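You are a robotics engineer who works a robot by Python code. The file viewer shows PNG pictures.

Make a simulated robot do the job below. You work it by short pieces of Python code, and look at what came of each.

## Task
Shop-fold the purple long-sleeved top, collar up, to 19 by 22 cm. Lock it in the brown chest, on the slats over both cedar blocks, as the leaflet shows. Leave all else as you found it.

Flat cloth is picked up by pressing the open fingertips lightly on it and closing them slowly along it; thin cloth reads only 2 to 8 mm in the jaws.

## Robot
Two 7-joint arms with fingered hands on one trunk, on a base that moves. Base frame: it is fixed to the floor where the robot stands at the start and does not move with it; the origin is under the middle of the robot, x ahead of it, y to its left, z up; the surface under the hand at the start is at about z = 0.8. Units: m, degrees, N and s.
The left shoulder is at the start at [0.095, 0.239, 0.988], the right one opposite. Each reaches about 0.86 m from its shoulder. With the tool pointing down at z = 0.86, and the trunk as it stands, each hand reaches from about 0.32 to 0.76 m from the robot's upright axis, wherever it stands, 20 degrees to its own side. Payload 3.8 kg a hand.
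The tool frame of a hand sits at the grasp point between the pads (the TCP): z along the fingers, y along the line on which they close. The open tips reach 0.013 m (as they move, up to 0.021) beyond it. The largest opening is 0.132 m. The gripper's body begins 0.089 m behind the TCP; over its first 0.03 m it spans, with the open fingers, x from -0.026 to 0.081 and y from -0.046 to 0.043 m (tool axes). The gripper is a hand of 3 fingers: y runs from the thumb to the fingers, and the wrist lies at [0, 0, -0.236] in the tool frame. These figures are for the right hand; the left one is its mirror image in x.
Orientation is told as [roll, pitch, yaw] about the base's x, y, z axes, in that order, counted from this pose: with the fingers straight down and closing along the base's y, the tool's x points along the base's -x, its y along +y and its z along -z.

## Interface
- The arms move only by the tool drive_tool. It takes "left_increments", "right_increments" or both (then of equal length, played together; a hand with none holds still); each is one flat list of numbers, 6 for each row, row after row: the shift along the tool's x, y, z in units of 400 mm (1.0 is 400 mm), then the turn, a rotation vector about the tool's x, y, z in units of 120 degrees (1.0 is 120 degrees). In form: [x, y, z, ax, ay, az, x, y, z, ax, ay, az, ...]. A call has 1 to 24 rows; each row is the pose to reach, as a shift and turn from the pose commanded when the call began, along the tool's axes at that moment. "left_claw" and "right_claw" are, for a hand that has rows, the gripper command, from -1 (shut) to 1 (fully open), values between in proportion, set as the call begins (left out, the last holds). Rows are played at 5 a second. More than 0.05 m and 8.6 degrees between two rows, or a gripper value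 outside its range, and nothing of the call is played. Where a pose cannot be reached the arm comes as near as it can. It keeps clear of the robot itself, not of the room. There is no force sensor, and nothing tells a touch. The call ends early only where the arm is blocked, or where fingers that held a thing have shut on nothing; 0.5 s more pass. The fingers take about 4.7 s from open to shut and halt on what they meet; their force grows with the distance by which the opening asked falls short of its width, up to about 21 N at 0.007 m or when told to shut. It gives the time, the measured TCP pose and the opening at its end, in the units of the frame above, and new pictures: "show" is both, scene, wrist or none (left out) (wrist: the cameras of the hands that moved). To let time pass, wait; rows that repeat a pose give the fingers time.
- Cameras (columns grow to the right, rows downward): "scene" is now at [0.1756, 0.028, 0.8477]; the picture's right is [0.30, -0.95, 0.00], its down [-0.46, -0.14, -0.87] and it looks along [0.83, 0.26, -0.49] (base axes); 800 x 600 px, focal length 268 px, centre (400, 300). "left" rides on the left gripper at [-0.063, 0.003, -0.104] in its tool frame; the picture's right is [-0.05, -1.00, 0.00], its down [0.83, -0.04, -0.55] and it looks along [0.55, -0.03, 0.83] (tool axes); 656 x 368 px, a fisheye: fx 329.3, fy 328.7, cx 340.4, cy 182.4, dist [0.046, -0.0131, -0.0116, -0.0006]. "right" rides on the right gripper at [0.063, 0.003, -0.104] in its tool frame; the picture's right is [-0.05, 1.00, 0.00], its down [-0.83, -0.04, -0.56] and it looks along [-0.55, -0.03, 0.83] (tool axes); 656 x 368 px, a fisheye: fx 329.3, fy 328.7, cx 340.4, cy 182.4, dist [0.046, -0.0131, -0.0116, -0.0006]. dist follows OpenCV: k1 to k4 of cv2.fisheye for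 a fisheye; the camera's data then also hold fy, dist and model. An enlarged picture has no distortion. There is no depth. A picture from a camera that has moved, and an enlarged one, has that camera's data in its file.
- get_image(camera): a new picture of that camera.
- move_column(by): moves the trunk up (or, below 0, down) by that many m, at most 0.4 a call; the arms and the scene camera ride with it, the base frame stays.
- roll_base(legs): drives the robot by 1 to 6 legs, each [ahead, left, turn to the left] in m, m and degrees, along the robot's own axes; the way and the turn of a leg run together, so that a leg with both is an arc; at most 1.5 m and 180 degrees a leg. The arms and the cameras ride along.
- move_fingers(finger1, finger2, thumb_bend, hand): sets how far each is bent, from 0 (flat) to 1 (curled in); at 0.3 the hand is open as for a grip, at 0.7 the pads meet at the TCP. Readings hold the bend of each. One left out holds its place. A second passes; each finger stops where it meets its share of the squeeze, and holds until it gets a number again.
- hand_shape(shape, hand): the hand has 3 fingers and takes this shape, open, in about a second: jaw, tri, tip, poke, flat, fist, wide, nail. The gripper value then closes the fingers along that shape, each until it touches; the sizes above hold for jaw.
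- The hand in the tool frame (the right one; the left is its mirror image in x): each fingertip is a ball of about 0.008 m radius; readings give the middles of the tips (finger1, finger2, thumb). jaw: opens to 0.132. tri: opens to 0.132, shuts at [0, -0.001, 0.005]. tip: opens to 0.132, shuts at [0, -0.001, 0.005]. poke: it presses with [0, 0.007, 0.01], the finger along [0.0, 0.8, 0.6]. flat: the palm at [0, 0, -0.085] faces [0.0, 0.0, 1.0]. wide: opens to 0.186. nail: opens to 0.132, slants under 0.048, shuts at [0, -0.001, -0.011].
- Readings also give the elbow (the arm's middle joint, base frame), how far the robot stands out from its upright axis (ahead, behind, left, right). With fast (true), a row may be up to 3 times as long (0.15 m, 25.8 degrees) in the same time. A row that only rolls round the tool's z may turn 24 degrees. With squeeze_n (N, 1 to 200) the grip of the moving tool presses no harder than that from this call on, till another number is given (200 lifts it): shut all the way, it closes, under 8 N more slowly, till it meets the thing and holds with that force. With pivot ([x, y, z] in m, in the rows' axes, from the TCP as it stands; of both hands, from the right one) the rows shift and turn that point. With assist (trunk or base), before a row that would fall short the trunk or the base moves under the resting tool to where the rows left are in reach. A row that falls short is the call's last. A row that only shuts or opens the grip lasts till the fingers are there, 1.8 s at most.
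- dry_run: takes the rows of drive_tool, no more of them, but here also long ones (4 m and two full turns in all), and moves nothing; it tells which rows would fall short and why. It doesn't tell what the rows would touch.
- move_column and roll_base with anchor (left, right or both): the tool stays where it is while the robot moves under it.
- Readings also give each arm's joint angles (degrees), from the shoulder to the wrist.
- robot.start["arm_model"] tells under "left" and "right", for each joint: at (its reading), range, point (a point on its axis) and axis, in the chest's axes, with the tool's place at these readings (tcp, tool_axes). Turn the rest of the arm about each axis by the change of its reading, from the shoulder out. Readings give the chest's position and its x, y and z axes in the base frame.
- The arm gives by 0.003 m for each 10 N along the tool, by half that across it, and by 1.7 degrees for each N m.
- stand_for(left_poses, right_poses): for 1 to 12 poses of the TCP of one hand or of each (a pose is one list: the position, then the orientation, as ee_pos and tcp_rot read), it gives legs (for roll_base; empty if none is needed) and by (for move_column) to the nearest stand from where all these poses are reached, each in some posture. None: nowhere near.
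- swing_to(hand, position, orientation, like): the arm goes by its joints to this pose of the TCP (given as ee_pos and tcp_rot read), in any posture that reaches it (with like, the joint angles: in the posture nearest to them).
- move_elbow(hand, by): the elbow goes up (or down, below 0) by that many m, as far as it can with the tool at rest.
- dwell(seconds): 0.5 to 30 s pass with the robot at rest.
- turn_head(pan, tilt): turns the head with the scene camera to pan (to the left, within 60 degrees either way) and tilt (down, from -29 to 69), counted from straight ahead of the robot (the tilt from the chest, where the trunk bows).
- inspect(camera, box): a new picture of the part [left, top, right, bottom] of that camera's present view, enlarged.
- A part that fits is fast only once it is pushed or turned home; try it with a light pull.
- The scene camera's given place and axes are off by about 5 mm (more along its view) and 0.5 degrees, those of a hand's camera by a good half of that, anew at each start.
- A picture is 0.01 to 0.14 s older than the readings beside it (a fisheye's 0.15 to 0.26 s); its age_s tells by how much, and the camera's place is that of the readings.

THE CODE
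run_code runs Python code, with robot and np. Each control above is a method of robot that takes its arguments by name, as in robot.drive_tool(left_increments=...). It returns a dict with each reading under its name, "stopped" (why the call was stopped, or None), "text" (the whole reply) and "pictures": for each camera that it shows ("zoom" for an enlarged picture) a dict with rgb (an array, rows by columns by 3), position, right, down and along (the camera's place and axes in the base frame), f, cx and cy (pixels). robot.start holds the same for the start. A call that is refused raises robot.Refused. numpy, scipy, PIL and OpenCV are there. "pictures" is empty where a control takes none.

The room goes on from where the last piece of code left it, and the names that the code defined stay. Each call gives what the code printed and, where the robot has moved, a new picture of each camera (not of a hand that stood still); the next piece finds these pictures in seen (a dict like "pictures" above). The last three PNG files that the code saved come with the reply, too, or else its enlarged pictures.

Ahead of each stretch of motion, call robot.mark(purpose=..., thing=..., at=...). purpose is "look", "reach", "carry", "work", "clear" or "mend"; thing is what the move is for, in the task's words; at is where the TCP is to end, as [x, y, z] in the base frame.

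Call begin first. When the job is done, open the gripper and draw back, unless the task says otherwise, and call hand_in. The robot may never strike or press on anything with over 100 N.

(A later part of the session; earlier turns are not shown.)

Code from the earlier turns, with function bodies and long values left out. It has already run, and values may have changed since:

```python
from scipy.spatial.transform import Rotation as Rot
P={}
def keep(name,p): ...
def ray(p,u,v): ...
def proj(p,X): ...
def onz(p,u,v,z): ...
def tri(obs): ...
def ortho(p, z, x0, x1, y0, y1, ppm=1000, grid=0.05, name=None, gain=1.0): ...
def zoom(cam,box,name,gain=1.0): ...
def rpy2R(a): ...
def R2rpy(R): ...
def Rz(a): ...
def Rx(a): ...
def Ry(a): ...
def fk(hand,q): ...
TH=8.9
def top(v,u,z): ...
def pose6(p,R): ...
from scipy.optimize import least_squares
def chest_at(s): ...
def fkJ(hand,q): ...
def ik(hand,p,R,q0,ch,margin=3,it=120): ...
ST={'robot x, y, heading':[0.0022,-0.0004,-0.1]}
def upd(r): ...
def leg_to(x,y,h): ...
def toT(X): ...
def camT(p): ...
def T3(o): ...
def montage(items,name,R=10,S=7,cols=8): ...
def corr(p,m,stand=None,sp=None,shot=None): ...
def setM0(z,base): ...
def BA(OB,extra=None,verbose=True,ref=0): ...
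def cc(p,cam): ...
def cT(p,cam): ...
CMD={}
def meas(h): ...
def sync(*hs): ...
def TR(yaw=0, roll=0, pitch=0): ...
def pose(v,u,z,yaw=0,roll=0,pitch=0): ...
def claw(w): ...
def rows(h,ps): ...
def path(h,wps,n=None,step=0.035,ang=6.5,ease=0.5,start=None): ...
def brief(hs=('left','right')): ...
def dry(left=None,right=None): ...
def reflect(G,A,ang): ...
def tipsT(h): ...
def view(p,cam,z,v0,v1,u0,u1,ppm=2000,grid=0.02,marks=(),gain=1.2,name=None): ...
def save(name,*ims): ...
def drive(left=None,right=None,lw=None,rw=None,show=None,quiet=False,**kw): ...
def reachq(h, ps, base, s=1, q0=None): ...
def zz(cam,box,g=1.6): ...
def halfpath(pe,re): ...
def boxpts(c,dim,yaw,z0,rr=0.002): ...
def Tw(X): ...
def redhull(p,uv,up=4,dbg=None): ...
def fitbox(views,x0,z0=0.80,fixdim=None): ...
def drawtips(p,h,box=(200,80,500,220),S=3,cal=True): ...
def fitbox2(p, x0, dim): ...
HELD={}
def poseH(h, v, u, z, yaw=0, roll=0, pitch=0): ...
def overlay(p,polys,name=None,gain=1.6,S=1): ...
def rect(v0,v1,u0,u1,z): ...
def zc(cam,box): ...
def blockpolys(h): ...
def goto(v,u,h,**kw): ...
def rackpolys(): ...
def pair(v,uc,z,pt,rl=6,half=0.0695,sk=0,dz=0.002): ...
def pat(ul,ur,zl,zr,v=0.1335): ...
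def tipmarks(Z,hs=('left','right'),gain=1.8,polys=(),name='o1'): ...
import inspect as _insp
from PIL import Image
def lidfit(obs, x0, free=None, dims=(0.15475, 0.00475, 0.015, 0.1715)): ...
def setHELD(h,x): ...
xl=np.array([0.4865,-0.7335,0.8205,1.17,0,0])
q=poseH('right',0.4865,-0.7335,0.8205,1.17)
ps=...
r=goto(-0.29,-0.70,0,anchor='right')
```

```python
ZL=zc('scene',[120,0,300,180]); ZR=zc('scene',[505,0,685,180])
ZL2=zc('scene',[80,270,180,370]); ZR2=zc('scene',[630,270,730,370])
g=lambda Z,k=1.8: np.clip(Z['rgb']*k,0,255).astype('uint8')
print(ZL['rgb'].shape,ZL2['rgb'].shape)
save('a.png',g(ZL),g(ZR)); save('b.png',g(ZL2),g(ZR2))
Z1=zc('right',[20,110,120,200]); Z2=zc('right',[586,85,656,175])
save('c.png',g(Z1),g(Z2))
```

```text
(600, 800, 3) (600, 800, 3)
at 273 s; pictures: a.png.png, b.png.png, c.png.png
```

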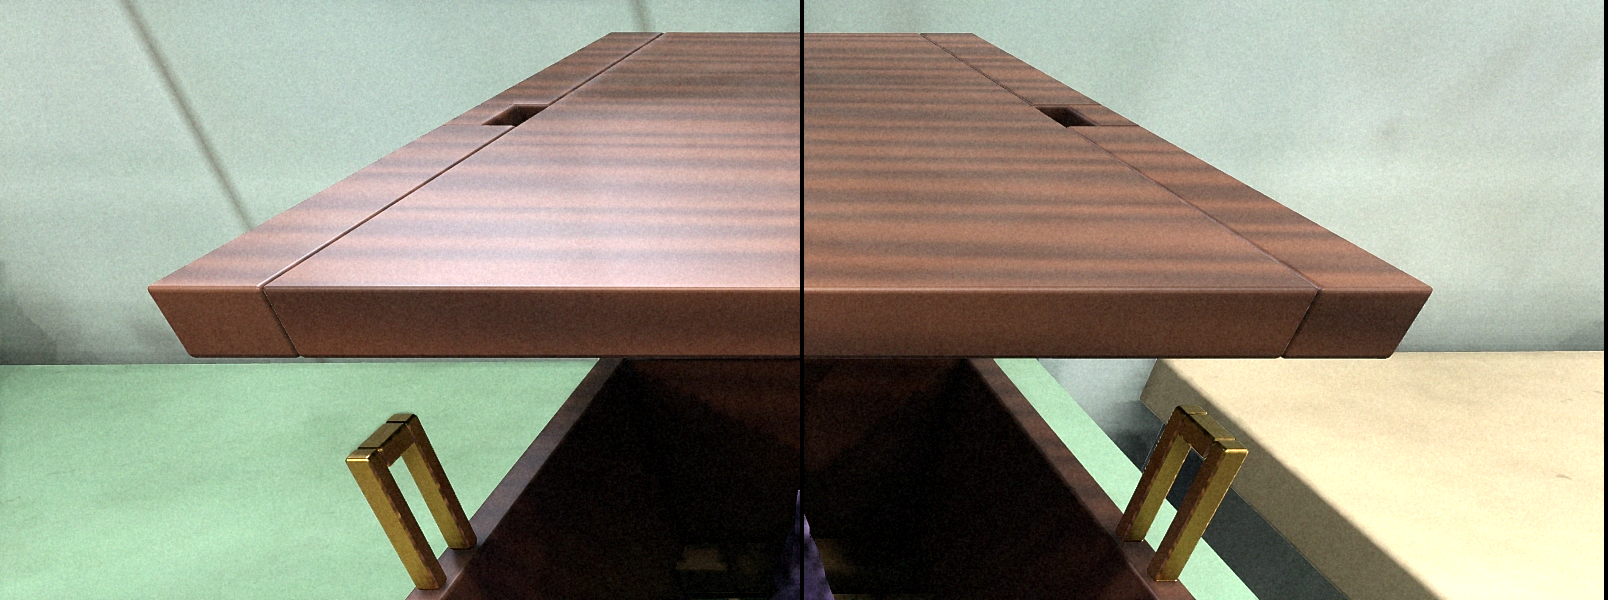

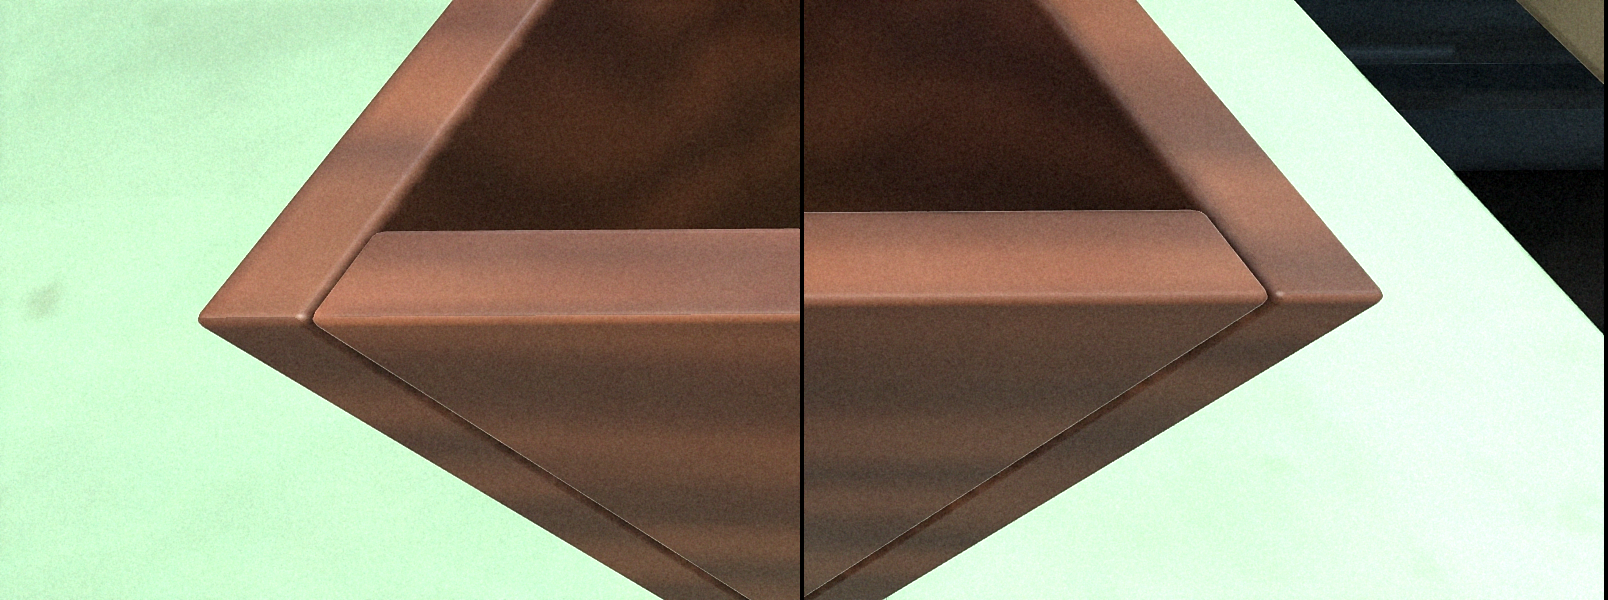

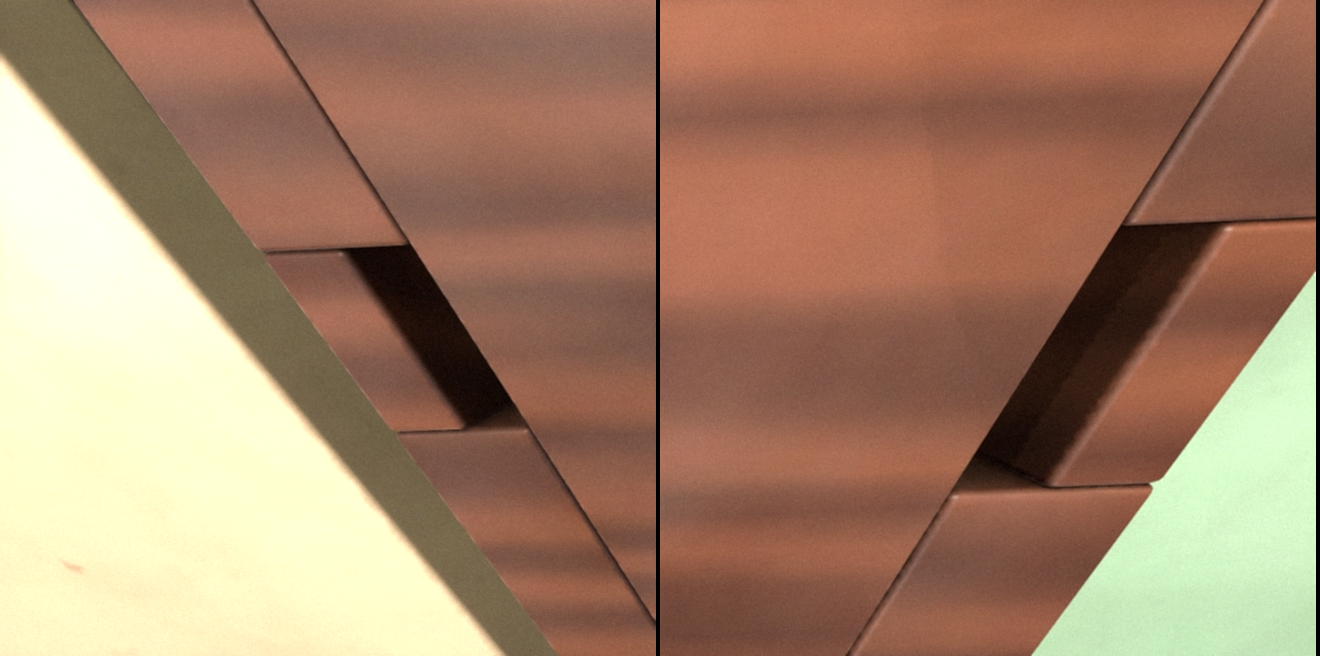

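```python
def fitpose(obs,x0,free=(0,1,2,3,4,5),ex0=()):
    x0=np.array(x0,float)
    def res(y):
        x=x0.copy(); x[list(free)]=y[:len(free)]; ex=y[len(free):]
        R=Rz(x[3])@Ry(x[4])@Rx(x[5])
        return np.concatenate([np.ravel(proj(Z,Tw(x[:3]+R@np.array(X(ex) if callable(X) else X))))-np.array(px) for Z,X,px in obs])
    y0=np.r_[x0[list(free)],ex0]
    s=least_squares(res,y0,x_scale=[(.001 if i<3 else .3) for i in free]+[.001]*len(ex0))
    x=x0.copy(); x[list(free)]=s.x[:len(free)]
    return x,s.x[len(free):],s.fun
a=0.1715; si=0.1498; so=0.1597
obs=[(ZL,lambda e:(-e[0],a,0),(147,288)),(ZL,lambda e:(e[0],a,0),(611,33)),(ZL,lambda e:(-e[0],a,-e[1]),(190,357)),
(ZR,lambda e:(-e[0],-a,0),(629,289)),(ZR,lambda e:(e[0],-a,0),(169,33)),(ZR,lambda e:(-e[0],-a,-e[1]),(586,358)),
(ZL,(-.015,so,0),(481,126)),(ZL,(-.015,si,0),(516,126)),(ZL,(.015,si,0),(550,104)),(ZL,(.015,so,0),(516,104)),
(ZR,(-.015,-si,0),(264,127)),(ZR,(-.015,-so,0),(297,126)),(ZR,(.015,-si,0),(230,105)),(ZR,(.015,-so,0),(262,105)),
(ZL,lambda e:(-e[0],si,0),(262,288)),(ZR,lambda e:(-e[0],-si,0),(516,289)),(ZL,lambda e:(e[0],si,0),(663,33)),(ZR,lambda e:(e[0],-si,0),(117,33))]
xs,ex,f=fitpose(obs,[.272,-.703,.98,0,0,0],ex0=(.16,.01)); print('lid scene',xs.round(4),ex.round(4),f.round(1))
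obsw=[(Z1,(-1,'i',-1),(411,244)),(Z1,(-1,'o',-1),(342,249)),(Z1,(-1,'o',1),(467,429)),(Z1,(-1,'i',1),(528,428)),(Z1,(-1,'e',-1),(264,251)),(Z1,(-1,'e',1),(397,433)),
(Z2,(1,'i',-1),(463,225)),(Z2,(1,'o',-1),(567,223)),(Z2,(1,'o',1),(388,487)),(Z2,(1,'i',1),(292,493)),(Z2,(1,'e',1),(494,483))]
xw,f=lidfit(obsw,np.array([.272,-.703,.98,0,0,0]));print('lid wrist',xw.round(4),f.round(1))
c=0.15475
ob2=[(ZL,lambda e:(-e[0],c+e[1],e[2]),(346,461)),(ZL,lambda e:(-e[0],c-e[1],e[2]),(373,460)),(ZL,lambda e:(e[0],c-e[1],e[2]),(417,414)),(ZL,lambda e:(e[0],c+e[1],e[2]),(390,414)),
(ZL,lambda e:(-e[0],c+e[1],0),(417,589)),(ZL,lambda e:(-e[0],c-e[1],0),(443,588)),(ZL,lambda e:(e[0],c-e[1],0),(478,545)),
(ZR,lambda e:(-e[0],-c-e[1],e[2]),(444,451)),(ZR,lambda e:(-e[0],-c+e[1],e[2]),(418,450)),(ZR,lambda e:(e[0],-c-e[1],e[2]),(400,407)),(ZR,lambda e:(e[0],-c+e[1],e[2]),(374,406)),
(ZR,lambda e:(-e[0],-c-e[1],0),(373,580)),(ZR,lambda e:(-e[0],-c+e[1],0),(348,580)),(ZR,lambda e:(e[0],-c+e[1],0),(311,540)),
(ZL2,lambda e:(-e[3],0.1597,0),(196,320)),(ZR2,lambda e:(-e[3],-0.1597,0),(581,295))]
xc,exc,f=fitpose(ob2,[.135,-.6994,.914,0,0,0],free=(0,1,2,3),ex0=(.013,.003,.031,.16)); print('chest',xc.round(4),exc.round(4),f.round(1))
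xc2,exc2,f=fitpose(ob2,[.135,-.6994,.914,0,0,0],free=(0,1,2,3,5),ex0=(.013,.003,.031,.16)); print('chest',xc2.round(4),exc2.round(4),f.round(1))
```

```text
lid scene [ 0.2746 -0.6995  0.9791 -0.2522 -0.5736  0.359 ] [0.1591 0.0113] [ 0.7  0.1 -0.9 -0.7  1.6 -0.7 -0.2  0.1  0.7 -0.1 -0.7 -0.8  0.6 -0.1
 -0.3 -0.1 -1.   0.8  1.1  0.8 -0.8 -0.4  0.2  0.6  0.1  0.5 -0.1  0.5
 -2.5  0.2  1.3  0.1  0.5 -0.7 -0.6 -0.2]
lid wrist [ 0.2729 -0.7034  0.9796 -0.3429 -0.7978  1.0747] [-2.2  1.4  2.6 -0.6  1.6  0.1 -1.6 -1.2 -0.1  1.2 -0.9 -1.2  2.1  1.2
 -2.1 -1.5 -4.5  1.1  3.9 -1.6  1.   0.8]
chest [ 0.1347 -0.6997  0.9145 -0.0645  0.      0.    ] [0.012  0.0032 0.0307 0.1589] [-1.4 -1.4 -0.9 -0.7 -1.2  3.   0.   3.2  1.8  0.8  0.4  1.6  0.4 -1.2
  1.8 -2.2  0.1 -1.  -1.   0.1 -0.9  1.3 -1.1  0.7 -0.9  0.9 -0.  -4.6
  0.4 -1.4  0.6  1.3]
chest [ 0.1347 -0.6999  0.9145  0.0293  0.      0.1038] [0.012  0.0032 0.0307 0.1589] [-1.5 -2.3 -0.9 -1.5 -1.3  2.2 -0.1  2.3  1.7  0.2  0.4  1.1  0.3 -1.8
  1.8 -1.3  0.1 -0.1 -1.1  1.  -0.9  2.1 -1.2  1.2 -0.9  1.4 -0.2 -4.
  0.6 -0.7  0.8  0.5]
at 273 s; pictures: none, as the robot has not moved
```

```python
setHELD('right',np.r_[xs[:4],-0.6,0.55])
ps=path('right',[poseH('right',0.17,-0.6997,0.975,-0.05),poseH('right',0.1347,-0.6997,0.963,-0.05)],n=12,ease=1.0)
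print(np.round([toT(p[0]) for p in ps],4)[[0,5,8,-1]])
r=drive(right=ps,show='both')
P['L2_r']=r['pictures']['right']; P['L2_s']=r['pictures']['scene']
```

```text
[[ 0.2658 -0.7071  1.0057]
 [ 0.2006 -0.7071  1.0039]
 [ 0.1553 -0.7071  0.999 ]
 [ 0.1326 -0.7071  0.9897]]
t 275.5
right T [ 0.1326 -0.7075  0.99  ] rot [-0.2  0.3 -0.3] err [ 0.1 -0.4  0.3] w 0.0 q [97.4, 36.0, -74.3, 96.5, 95.5, -89.2, -9.2]
    tips [[0.1209, -0.7038, 0.9865], [0.145, -0.705, 0.9861], [0.1325, -0.7095, 0.9883]] [0.72, 0.72, 0.72]
at 276 s; pictures: scene, right
```

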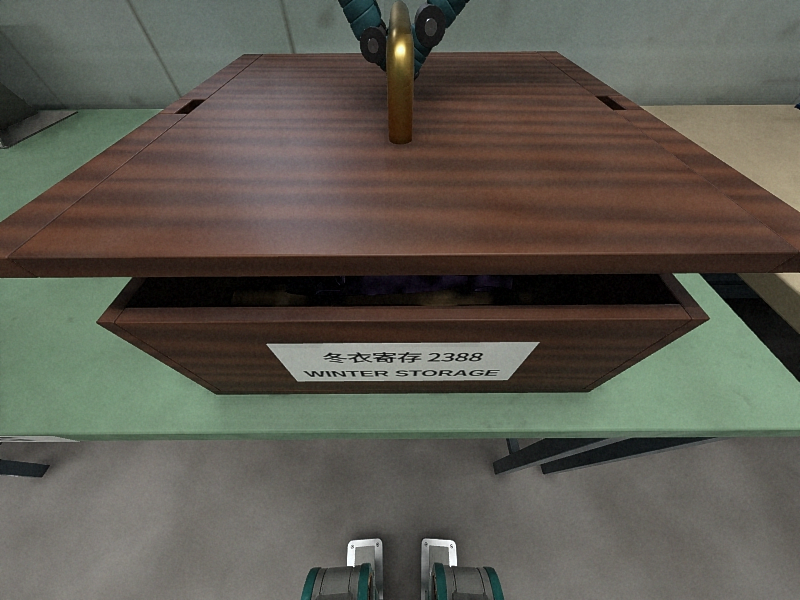

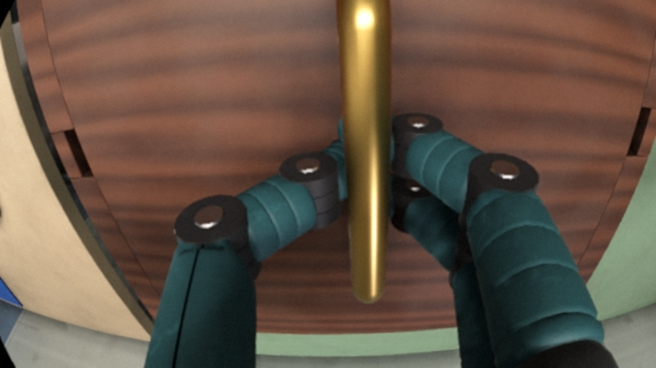

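```python
ZL=zc('scene',[150,40,270,130]); ZR=zc('scene',[535,40,655,130])
ZL2=zc('scene',[0,230,140,335]); ZR2=zc('scene',[660,230,800,335])
save('a',g(ZL),g(ZR)); save('b',g(ZL2),g(ZR2))
```

```text
at 276 s; pictures: a.png, b.png
```

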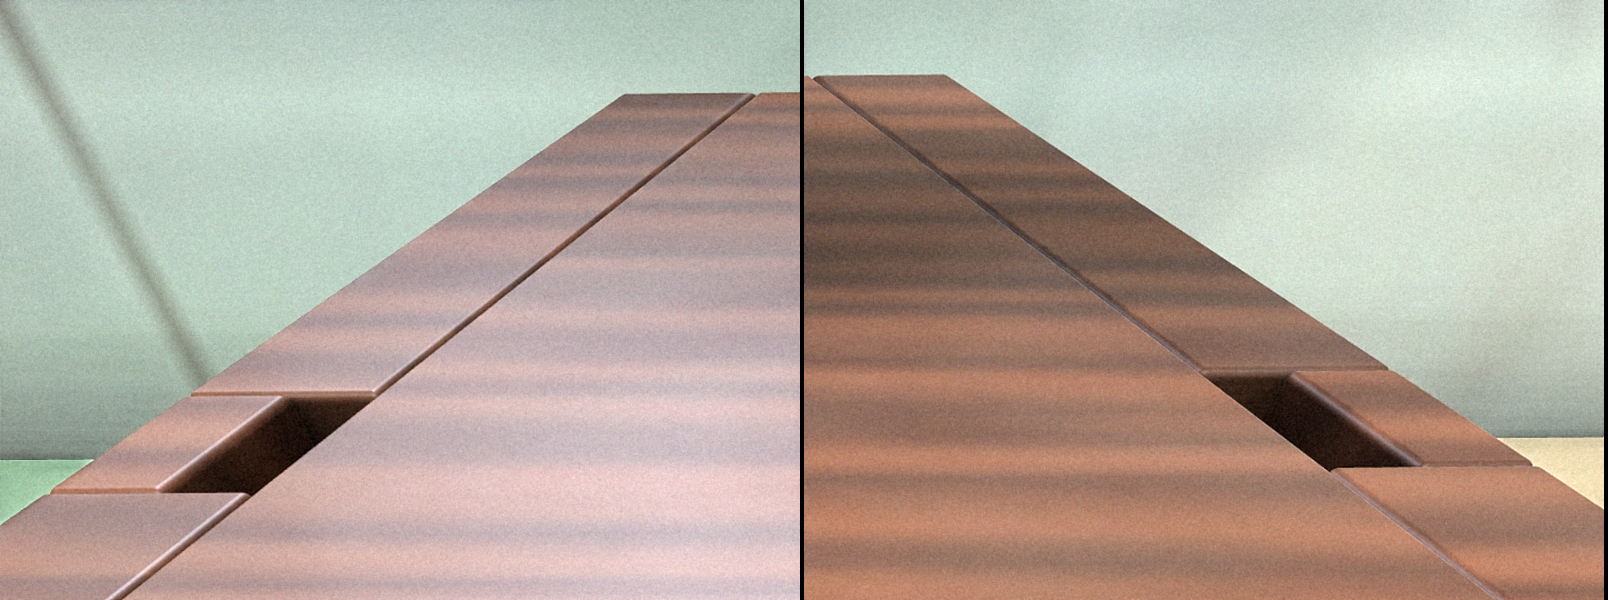

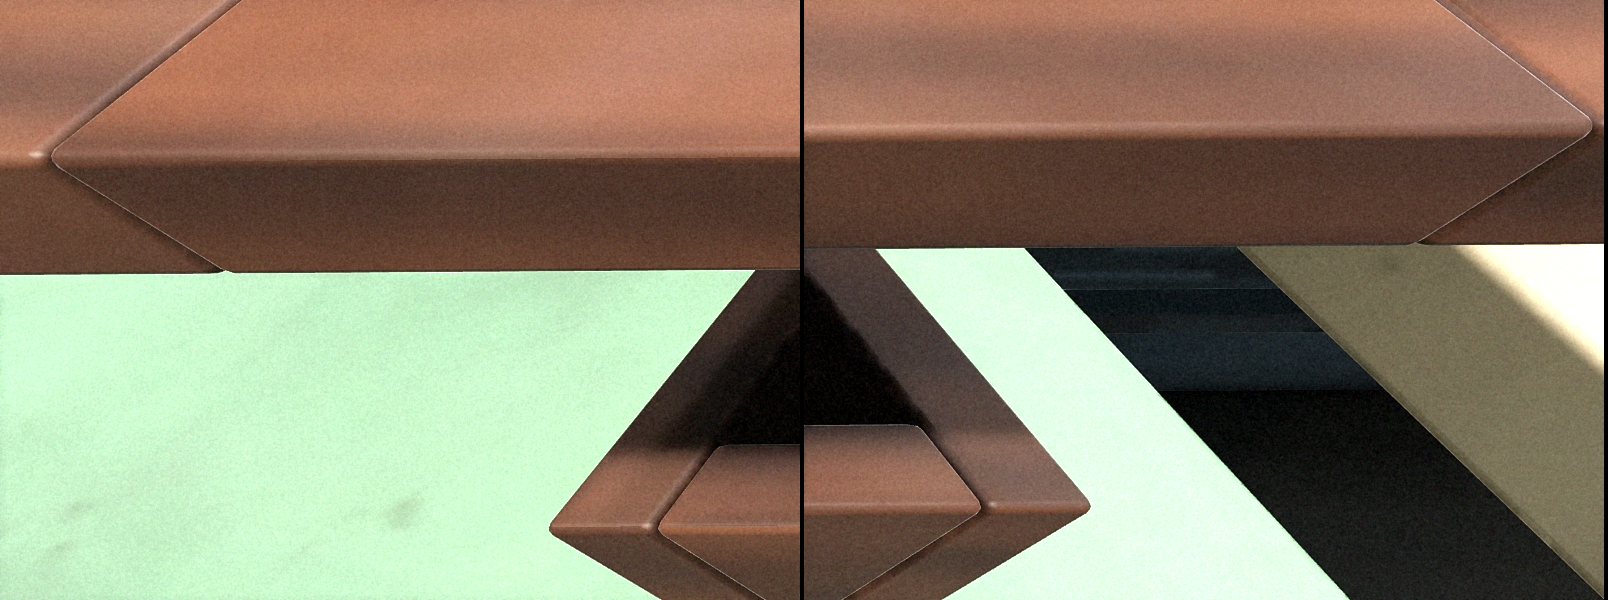

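```python
L=0.1591
obs=[(ZL,(L,a,0),(624,94)),(ZL,(L,si,0),(757,93)),(ZL,(.015,a,0),(193,395)),(ZL,(-.015,a,0),(49,494)),(ZL,(.015,si,0),(378,395)),(ZL,(.015,so,0),(286,395)),(ZL,(-.015,so,0),(160,493)),(ZL,(-.015,si,0),(251,493)),
(ZR,(L,-a,0),(143,74)),(ZR,(L,-si,0),(10,75)),(ZR,(.015,-a,0),(584,370)),(ZR,(-.015,-a,0),(730,466)),(ZR,(.015,-si,0),(398,372)),(ZR,(.015,-so,0),(488,371)),(ZR,(-.015,-so,0),(619,467)),(ZR,(-.015,-si,0),(526,468)),
(ZL2,(-L,si,0),(45,157)),(ZR2,(-L,-si,0),(793,125)),(ZL2,lambda e:(-L,si,-e[0]),(227,272)),(ZR2,lambda e:(-L,-si,-e[0]),(613,244))]
xs,ex,f=fitpose(obs,[.135,-.70,.963,0,0,0],ex0=(.012,)); print('lid scene',xs.round(4),ex.round(4),f.round(1))
ob3=[(ZL2,(-0.1589,0.1597,0),(547,529)),(ZR2,(-0.1589,-0.1597,0),(289,506))]
print(fitpose(ob3,xc,free=(0,1,2,3)))
```

```text
lid scene [ 0.1341 -0.6995  0.9619 -0.0954 -0.1052 -0.0497] [0.0112] [-1.3  0.  -2.7 -0.2 -4.8  1.9 -1.5  1.  -3.1  0.3  3.7  1.  -1.3  1.1
  1.   0.3  0.9  0.3  1.3  0.6  4.2  0.7  2.5  0.9  1.6  0.4 -2.4  0.6
  0.9  0.9 -0.4  0.7  1.2 -1.1  1.5 -0.1  0.5 -3.  -2.9 -2.4]
(array([ 0.13449694, -0.69969872,  0.91470416, -0.02763866,  0.        ,
        0.        ]), array([], dtype=float64), array([ 0., -0.,  0., -0.]))
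at 276 s; pictures: none, as the robot has not moved
```

```python
p0,R0c=CMD['right']
d=Rz(TH)@np.array([0.0004,-0.0002,-0.0385])
ps=path('right',[(p0+d,R0c)],n=10,ease=0.7)
robot.mark(purpose='carry',thing='lid of the brown chest',at=ps[-1][0].tolist())
r=drive(right=ps,show='both')
P['L3_r']=r['pictures']['right']; P['L3_s']=r['pictures']['scene']
```

```text
t 277.8
right T [ 0.1321 -0.7076  0.9529] rot [-0.1  0.3 -0.4] err [-0.8 -0.5  1.7] w 0.0 q [94.0, 34.9, -76.3, 96.6, 91.8, -86.4, -9.0]
    tips [[0.1201, -0.7056, 0.9485], [0.1449, -0.704, 0.9502], [0.132, -0.7076, 0.9524]] [0.72, 0.72, 0.72]
at 278 s; pictures: scene, right
```

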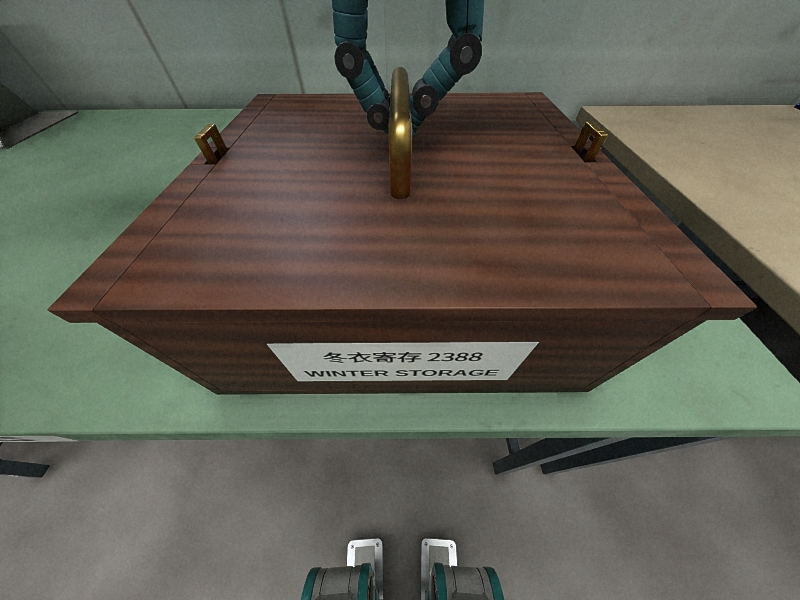

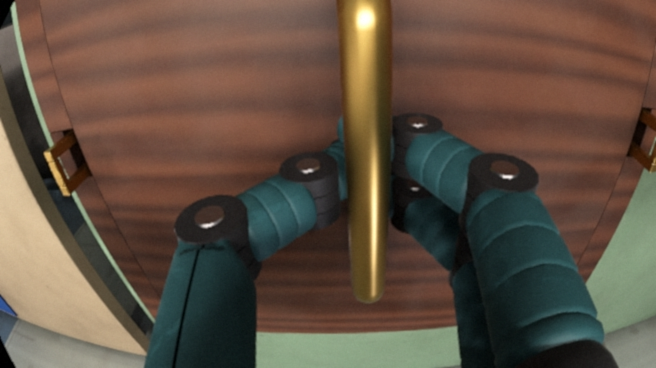

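```python
print(list(P.keys()))
for k in ['k_r','j_r','i_r','q_r','L0_r']:
    print(k, toT(P[k]['position']).round(3), P[k]['rgb'].shape)
im=[np.clip(P[k]['rgb']*1.3,0,255).astype('uint8') for k in ['k_r','j_r','i_r','q_r']]
Image.fromarray(np.vstack([np.hstack(im[:2]),np.hstack(im[2:])])).save('a.png')
ZL=zc('scene',[180,110,260,170]); ZR=zc('scene',[550,110,630,170]); save('b',g(ZL),g(ZR))
Z1=zc('right',[20,115,110,205]); Z2=zc('right',[586,95,656,180]); save('c',g(Z1),g(Z2))
```

```text
['up_scene', 'up_right', 'up_left', 'start_scene', 'start_right', 'start_left', 's_left', 's_right', 'z1', 'z2', 'z3', 'z4', 'z5', 'z6', 'a0', 'a_right', 'a_left', 'c1', 'c2', 'c3', 'b_r', 'b_l', 'o1', 'o2', 'o3', 't1', 't2', 'd_s', 'd_l', 'd_r', 'e_s', 'e_l', 'e_r', 'f_l', 'f_r', 'h_s', 'h_l', 'h_r', 'h1', 'h2', 'h3', 'i_r', 'i_s', 'i_l', 'j_r', 'k_r', 'm_l', 'm_r', 'm_s', 'n_l', 'n_r', 'n_s', 'p_r', 'p_s', 'q_r', 'r_r', 'L0_r', 'L0_s', 'L1_r', 'L1_s', 'L2_r', 'L2_s', 'L3_r', 'L3_s']
k_r [ 0.029 -0.963  1.127] (368, 656, 3)
j_r [ 0.024 -0.949  1.119] (368, 656, 3)
i_r [ 0.04  -0.907  1.111] (368, 656, 3)
q_r [ 0.425 -0.734  1.01 ] (368, 656, 3)
L0_r [ 0.423 -0.736  0.951] (368, 656, 3)
at 278 s; pictures: a.png, b.png, c.png
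```

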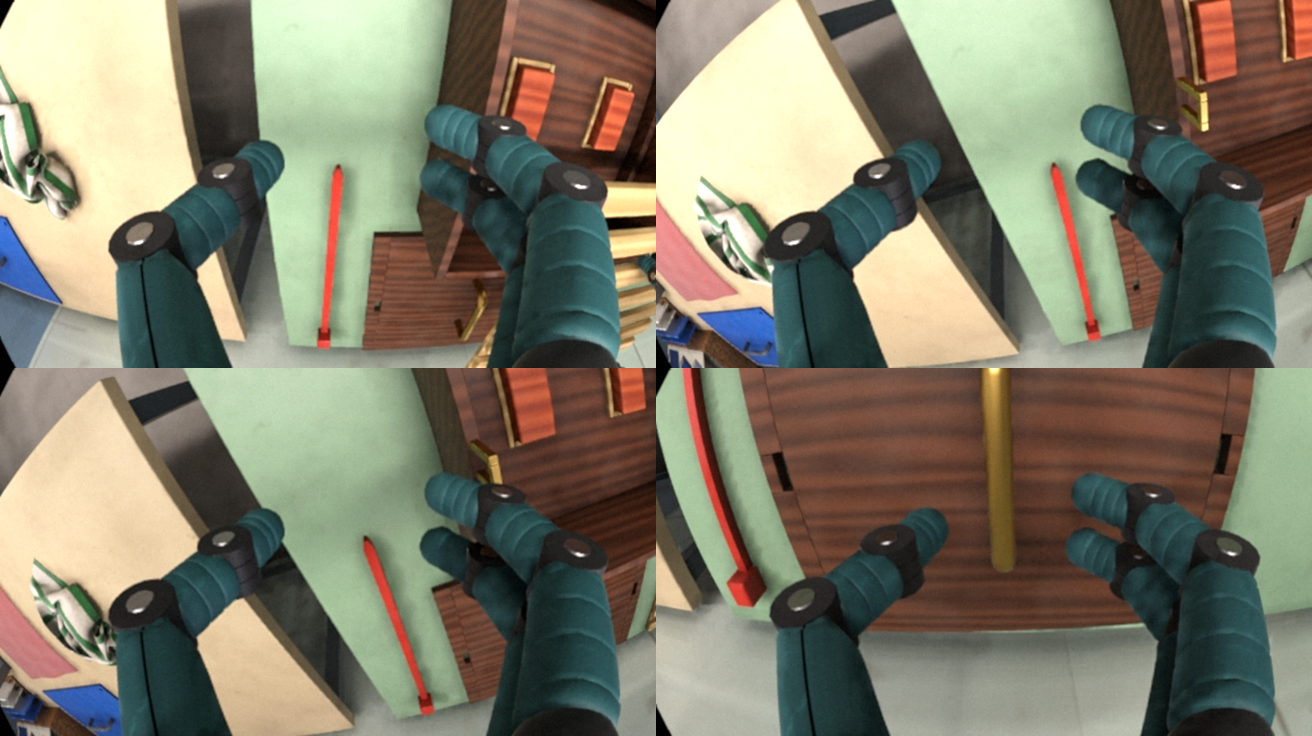

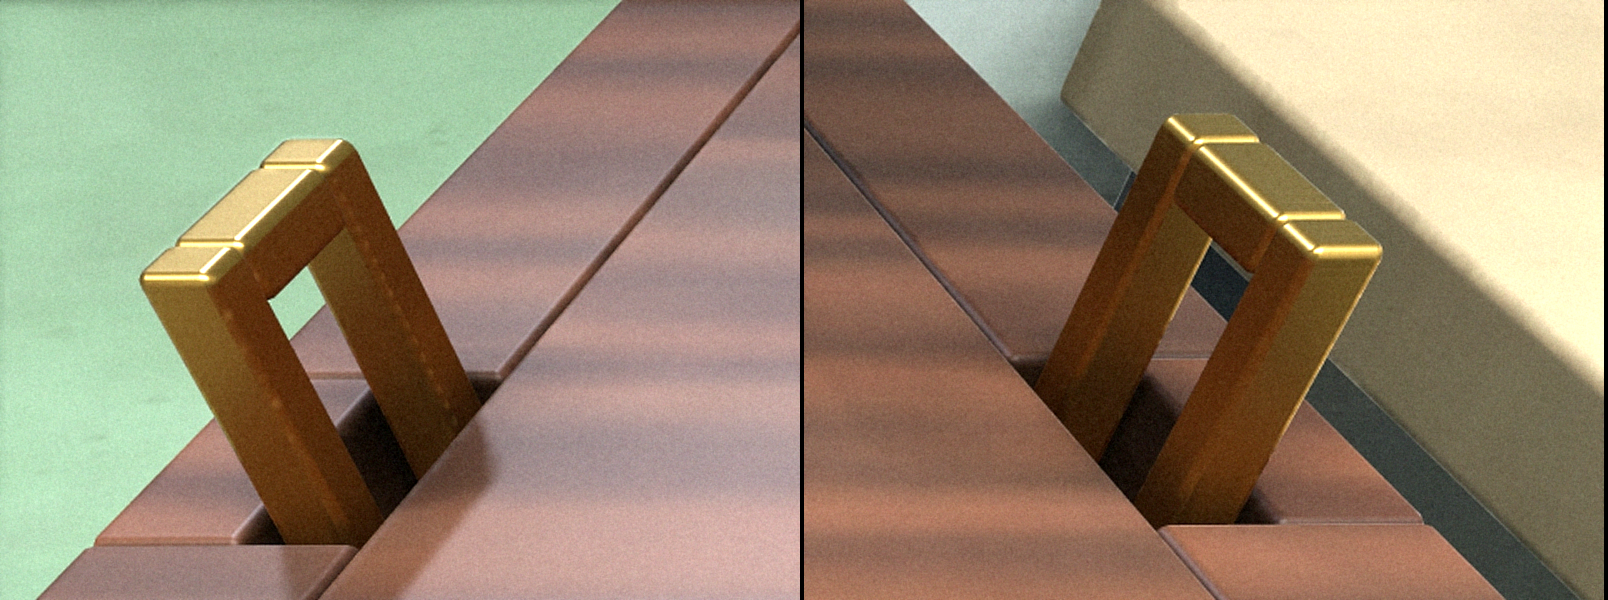

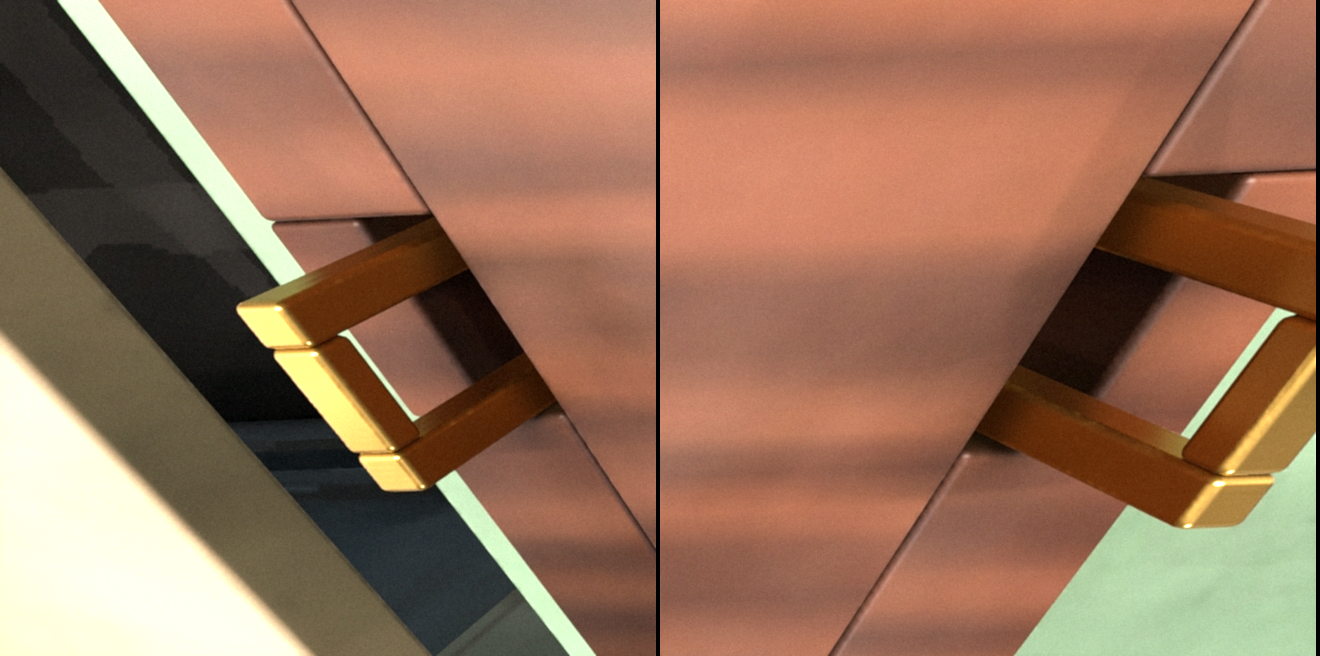

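```python
def onu(p,px,u):
    o=toT(p['position']); d=Rz(TH).T@np.ravel(ray(p,*px)); t=(u-o[1])/d[1]; return o+t*d
def onv(p,px,v):
    o=toT(p['position']); d=Rz(TH).T@np.ravel(ray(p,*px)); t=(v-o[0])/d[0]; return o+t*d
for px in [(212,283),(350,143),(245,246),(328,167),(271,298),(347,222)]: print('L',onu(ZL,px,-0.5482).round(4))
for px in [(509,256),(362,118),(477,218),(393,143),(451,270),(373,205)]: print('R',onu(ZR,px,-0.8513).round(4))
for px in [(244,545),(358,545),(500,376),(375,378),(95,546)]: print('slotL',toT(onz(ZL,*px,0.9258)).round(4))
for px in [(354,525),(478,523),(208,359),(338,358),(620,523)]: print('slotR',toT(onz(ZR,*px,0.9258)).round(4))
ims=[]
for k in ['k_r','j_r','i_r','q_r','L0_r']:
    im=view(P[k],'right',0.81,0.20,0.64,-1.02,-0.92,ppm=2000,name=None)
    ims.append(np.array(im))
save('a',*ims)
```

```text
L [ 0.1214 -0.5482  0.9452]
L [ 0.1472 -0.5482  0.9455]
L [ 0.1275 -0.5482  0.9455]
L [ 0.1427 -0.5482  0.9454]
L [ 0.1273 -0.5482  0.9418]
L [ 0.1416 -0.5482  0.9418]
R [ 0.1208 -0.8513  0.9451]
R [ 0.1471 -0.8513  0.9452]
R [ 0.1266 -0.8513  0.9455]
R [ 0.1414 -0.8513  0.9454]
R [ 0.1265 -0.8513  0.9419]
R [ 0.1401 -0.8513  0.9414]
slotL [ 0.1209 -0.5394  0.9258]
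slotL [ 0.1208 -0.5488  0.9258]
slotL [ 0.1513 -0.5488  0.9258]
slotL [ 0.1511 -0.5378  0.9258]
slotL [ 0.121  -0.5272  0.9258]
slotR [ 0.1191 -0.8494  0.9258]
slotR [ 0.1193 -0.8595  0.9258]
slotR [ 0.1492 -0.8493  0.9258]
slotR [ 0.1492 -0.8607  0.9258]
slotR [ 0.1191 -0.8709  0.9258]
at 278 s; pictures: a.png
```

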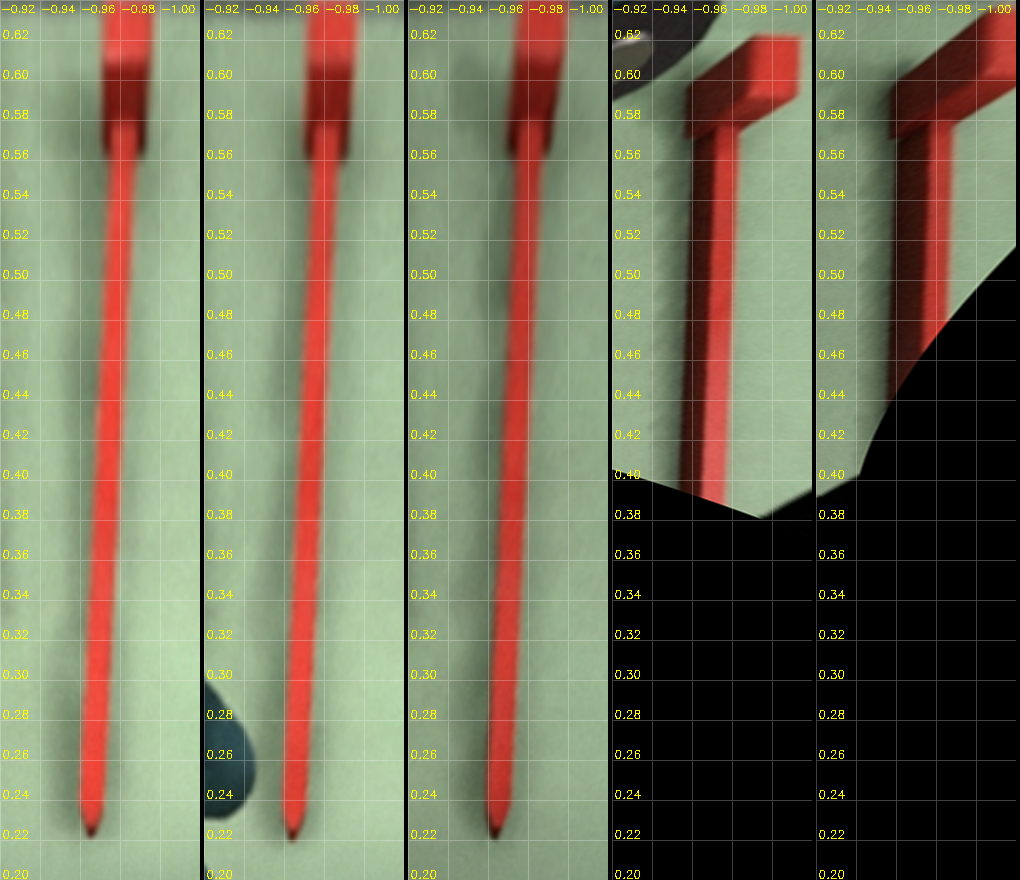

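```python
print({k:v for k,v in ST.items() if k not in ('pictures','text')})
p=cc(P['L3_s'],'scene')
print('cam',toT(p['position']))
for px in [(495,472),(545,472),(48,472),(347,540),(456,540),(303,570),(500,570)]: print(px,toT(onz(p,*px,0.0)).round(3), toT(onz(p,*px,0.05)).round(3))
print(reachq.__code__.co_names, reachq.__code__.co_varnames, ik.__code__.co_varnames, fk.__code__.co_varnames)
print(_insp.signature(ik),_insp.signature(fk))
print(reachq('right',[pose(0.50,-0.972,0.816,-2),pose(0.50,-0.972,0.95,-2)],(-0.19,-0.78,20)))
```

```text
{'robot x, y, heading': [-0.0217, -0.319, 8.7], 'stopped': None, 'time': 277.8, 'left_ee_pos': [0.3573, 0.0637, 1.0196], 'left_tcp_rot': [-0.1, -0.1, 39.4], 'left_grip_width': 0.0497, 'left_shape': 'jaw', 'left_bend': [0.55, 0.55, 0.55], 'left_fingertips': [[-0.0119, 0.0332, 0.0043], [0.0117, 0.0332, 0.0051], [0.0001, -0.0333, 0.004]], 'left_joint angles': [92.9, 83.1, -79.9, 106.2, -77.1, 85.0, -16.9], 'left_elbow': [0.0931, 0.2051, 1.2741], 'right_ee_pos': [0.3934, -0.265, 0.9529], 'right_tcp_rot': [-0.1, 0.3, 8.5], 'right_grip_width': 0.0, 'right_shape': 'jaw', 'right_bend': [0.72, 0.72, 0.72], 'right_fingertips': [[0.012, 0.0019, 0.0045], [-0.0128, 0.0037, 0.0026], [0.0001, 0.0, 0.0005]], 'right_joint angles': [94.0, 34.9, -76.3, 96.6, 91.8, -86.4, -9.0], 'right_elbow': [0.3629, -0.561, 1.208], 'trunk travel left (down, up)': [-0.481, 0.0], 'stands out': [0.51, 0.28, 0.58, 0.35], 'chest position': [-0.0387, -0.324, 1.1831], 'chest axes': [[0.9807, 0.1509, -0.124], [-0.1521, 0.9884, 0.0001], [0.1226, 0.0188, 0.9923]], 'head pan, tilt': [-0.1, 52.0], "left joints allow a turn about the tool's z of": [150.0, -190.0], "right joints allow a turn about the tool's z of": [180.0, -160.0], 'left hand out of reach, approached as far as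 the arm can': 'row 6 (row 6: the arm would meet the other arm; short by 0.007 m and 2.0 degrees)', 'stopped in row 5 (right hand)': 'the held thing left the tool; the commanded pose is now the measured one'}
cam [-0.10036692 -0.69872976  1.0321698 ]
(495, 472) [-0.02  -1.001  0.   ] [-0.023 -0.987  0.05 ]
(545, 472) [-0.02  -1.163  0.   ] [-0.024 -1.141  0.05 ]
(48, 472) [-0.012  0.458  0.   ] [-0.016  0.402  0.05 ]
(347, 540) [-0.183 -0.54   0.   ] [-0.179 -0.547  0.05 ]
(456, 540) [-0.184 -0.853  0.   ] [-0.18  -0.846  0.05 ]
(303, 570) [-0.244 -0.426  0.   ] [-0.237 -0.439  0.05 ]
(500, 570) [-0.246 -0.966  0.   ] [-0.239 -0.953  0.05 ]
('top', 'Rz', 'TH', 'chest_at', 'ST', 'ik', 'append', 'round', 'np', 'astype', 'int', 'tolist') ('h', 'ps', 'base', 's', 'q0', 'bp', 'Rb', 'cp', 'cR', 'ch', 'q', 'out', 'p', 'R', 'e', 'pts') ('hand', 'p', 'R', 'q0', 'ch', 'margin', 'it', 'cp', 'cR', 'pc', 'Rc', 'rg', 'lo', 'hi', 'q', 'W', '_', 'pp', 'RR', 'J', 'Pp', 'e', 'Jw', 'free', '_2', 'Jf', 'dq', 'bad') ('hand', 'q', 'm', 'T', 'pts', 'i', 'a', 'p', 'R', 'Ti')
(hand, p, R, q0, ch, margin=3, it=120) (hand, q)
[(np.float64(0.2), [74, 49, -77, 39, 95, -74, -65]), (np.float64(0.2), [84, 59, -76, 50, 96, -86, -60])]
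at 278 s; pictures: none, as the robot has not moved
```

```python
G=[pose(0.45,-0.95,0.98,-2),pose(0.505,-0.974,0.87,-2),pose(0.505,-0.974,0.814,-2),pose(0.50,-0.97,1.01,-2)]
for b in [(-0.19,-0.70,15),(-0.19,-0.70,20),(-0.19,-0.74,15),(-0.19,-0.74,20),(-0.19,-0.78,15),(-0.19,-0.78,20),(-0.2,-0.74,25),(-0.2,-0.70,30)]:
    o=reachq('right',G,b); print(b,[float(e) for e,q in o],o[2][1])
I=[pose(0.134,u,0.939,90) for u in (-0.24,-0.38,-0.52)]+[pose(0.11,-0.40,0.945,90),pose(0.11,-0.50,0.945,90)]
for b in [(-0.29,-0.30,0),(-0.29,-0.36,0),(-0.29,-0.25,0),(-0.27,-0.40,15),(-0.27,-0.45,20),(-0.25,-0.50,30),(-0.22,-0.6,40),(-0.2,-0.65,45)]:
    o=reachq('right',I,b); print(b,[float(e) for e,q in o],o[0][1],o[2][1])
print([j['range'] for j in robot.start['arm_model']['right']['joints']] if 'joints' in robot.start['arm_model']['right'] else robot.start['arm_model']['right'])
```

```text
(-0.19, -0.7, 15) [0.0, 0.1, 5.9, 8.7] [77, 37, -78, 8, 100, -75, -88]
(-0.19, -0.7, 20) [0.1, 0.1, 0.1, 0.1] [71, 53, -76, 32, 98, -74, -77]
(-0.19, -0.74, 15) [0.1, 0.2, 4.3, 0.0] [78, 35, -78, 11, 98, -75, -83]
(-0.19, -0.74, 20) [0.0, 0.1, 0.1, 0.1] [72, 51, -76, 34, 96, -74, -72]
(-0.19, -0.78, 15) [0.0, 0.2, 4.8, 0.0] [79, 32, -78, 11, 97, -75, -79]
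(-0.19, -0.78, 20) [0.1, 0.0, 0.1, 0.1] [74, 47, -76, 34, 95, -74, -68]
(-0.2, -0.74, 25) [0.1, 0.0, 0.3, 0.0] [69, 59, -76, 41, 99, -72, -69]
(-0.2, -0.7, 30) [0.2, 0.2, 0.2, 0.0] [63, 72, -78, 49, 104, -68, -70]
(-0.29, -0.3, 0) [0.2, 0.1, 0.1, 0.0, 0.0] [95, 23, -77, 85, 90, -86, -99] [83, 67, -75, 111, 92, -82, -119]
(-0.29, -0.36, 0) [0.0, 0.0, 0.1, 0.0, 0.0] [98, 12, -77, 72, 91, -86, -101] [86, 58, -76, 109, 91, -83, -112]
(-0.29, -0.25, 0) [0.2, 0.1, 0.1, 0.0, 0.0] [93, 31, -77, 93, 90, -85, -100] [81, 74, -75, 110, 92, -81, -126]
(-0.27, -0.4, 15) [0.1, 0.0, 0.2, 0.1, 0.0] [95, 24, -77, 84, 90, -86, -86] [82, 73, -75, 125, 90, -81, -95]
(-0.27, -0.45, 20) [0.1, 0.0, 0.2, 0.1, 0.0] [96, 21, -77, 78, 91, -86, -85] [82, 71, -75, 126, 90, -81, -87]
(-0.25, -0.5, 30) [0.0, 0.0, 0.0, 0.1, 0.0] [95, 25, -77, 79, 91, -86, -77] [81, 74, -75, 133, 89, -80, -73]
(-0.22, -0.6, 40) [0.0, 0.0, 0.0, 0.1, 0.0] [96, 19, -77, 64, 91, -86, -76] [84, 66, -76, 132, 89, -82, -56]
(-0.2, -0.65, 45) [0.1, 0.0, 0.0, 0.0, 0.0] [97, 15, -77, 53, 92, -86, -77] [85, 61, -76, 129, 89, -83, -49]
{'at': [153.35, 48.53, -64.18, 112.12, 131.19, -99.68, 15.15], 'range': [[-66.0, 170.0], [-23.0, 147.0], [-147.0, 147.0], [2.0, 144.0], [-164.0, 164.0], [-115.0, 115.0], [-172.0, 172.0]], 'point': [[0.02, -0.1739, 0.0], [0.0292, -0.2315, 0.0369], [0.0662, -0.2577, 0.1223], [0.1474, -0.2919, 0.3322], [0.1263, -0.1986, 0.3604], [0.0635, -0.0062, 0.3605], [0.0931, -0.0063, 0.3141]], 'axis': [[0.0, -0.9553, 0.2955], [0.8937, -0.1326, -0.4286], [0.3831, -0.2713, 0.8829], [-0.9061, -0.2959, 0.3023], [-0.3104, 0.9506, 0.0002], [0.813, 0.2653, 0.5183], [0.5378, -0.0011, -0.8431]], 'slides': [False, False, False, False, False, False, False], 'tcp': [0.1906, -0.0065, 0.1612], 'tool_axes': [[-0.8431, -0.0041, -0.5378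], [-0.0028, 1.0, -0.0032], [0.5378, -0.0011, -0.8431]]}
at 278 s; pictures: none, as the robot has not moved
```

```python
p0,R0c=CMD['right']
robot.mark(purpose='clear',thing='lid of the brown chest',at=top(0.134,-0.708,1.0).tolist())
r=drive(right=[(p0+np.array([0,0,0.001]),R0c)],rw=0.042)
```

```text
t 278.5
right T [ 0.1319 -0.7074  0.9524] rot [-0.1  0.4 -0.3] err [-1.  -0.3  0.2] w 0.0162 q [93.9, 34.8, -76.2, 96.6, 91.8, -86.5, -9.1]
    tips [[0.1204, -0.691, 0.9479], [0.1439, -0.6924, 0.9467], [0.1318, -0.7253, 0.9488]] [0.65, 0.66, 0.65]
at 278 s; pictures: scene, right
```

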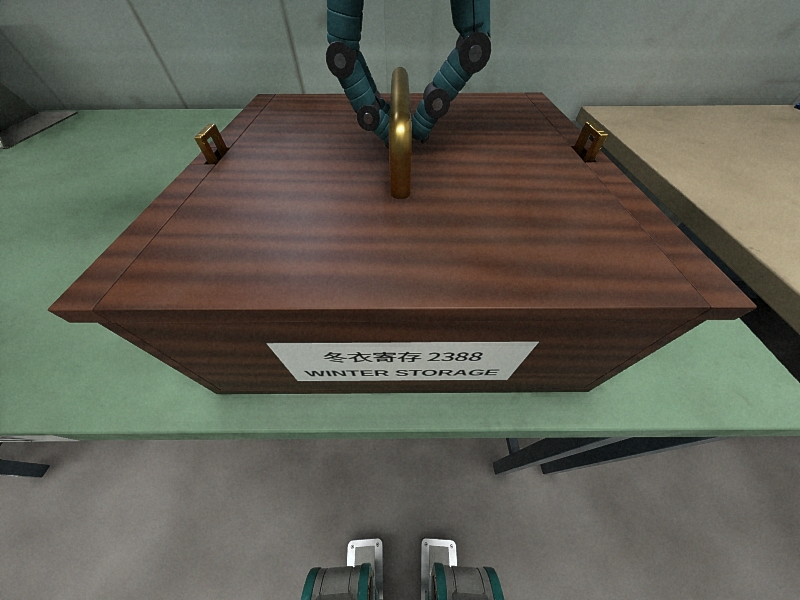

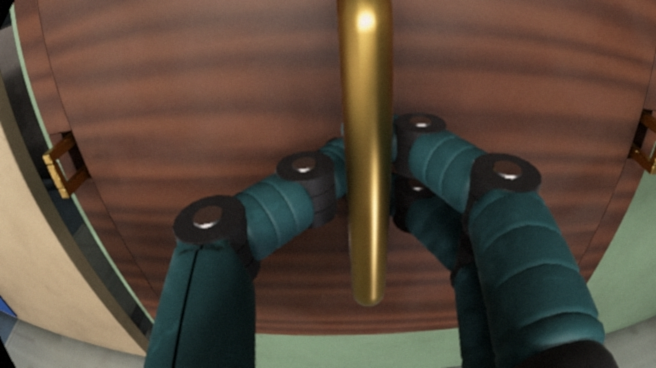

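```python
ps1=path('right',[pose(0.1325,-0.7074,1.0,-0.3)],n=6,ease=1.0)
ps=path('right',[pose(0.1325,-0.7074,0.975,-0.3),pose(0.134,-0.712,1.003,-0.5),pose(0.15,-0.78,1.015,-4),pose(0.23,-1.02,1.0,-15)],n=18,ease=1.0)
ps=[(CMD['right'][0]+np.array([0,0,0.001]),CMD['right'][1])]+ps
print(np.round([toT(p[0]) for p in ps],3))
robot.mark(purpose='reach',thing='red locking bar',at=top(0.502,-0.974,0.816).tolist())
r=drive(right=ps,rw=0.042,show='both')
P['B0_r']=r['pictures']['right']; P['B0_s']=r['pictures']['scene']
```

```text
[[ 0.133 -0.707  0.953]
 [ 0.133 -0.707  0.963]
 [ 0.133 -0.707  0.975]
 [ 0.133 -0.709  0.991]
 [ 0.134 -0.713  1.004]
 [ 0.138 -0.727  1.009]
 [ 0.144 -0.755  1.014]
 [ 0.151 -0.784  1.015]
 [ 0.159 -0.813  1.015]
 [ 0.168 -0.843  1.015]
 [ 0.177 -0.872  1.014]
 [ 0.186 -0.9    1.013]
 [ 0.195 -0.926  1.012]
 [ 0.203 -0.95   1.01 ]
 [ 0.21  -0.969  1.008]
 [ 0.216 -0.986  1.006]
 [ 0.221 -0.999  1.004]
 [ 0.226 -1.01   1.002]
 [ 0.23  -1.02   1.   ]]
t 282.8
right T [ 0.2284 -1.0206  1.0009] rot [  0.2   0.1 -14.9] err [-1.5 -0.8  0.9] w 0.041 q [86.8, 68.9, -72.3, 84.1, 97.2, -89.6, -41.2]
    tips [[0.2241, -0.9897, 0.9956], [0.2469, -0.9951, 0.9958], [0.2211, -1.0491, 0.996]] [0.57, 0.57, 0.58]
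at 283 s; pictures: scene, right
```

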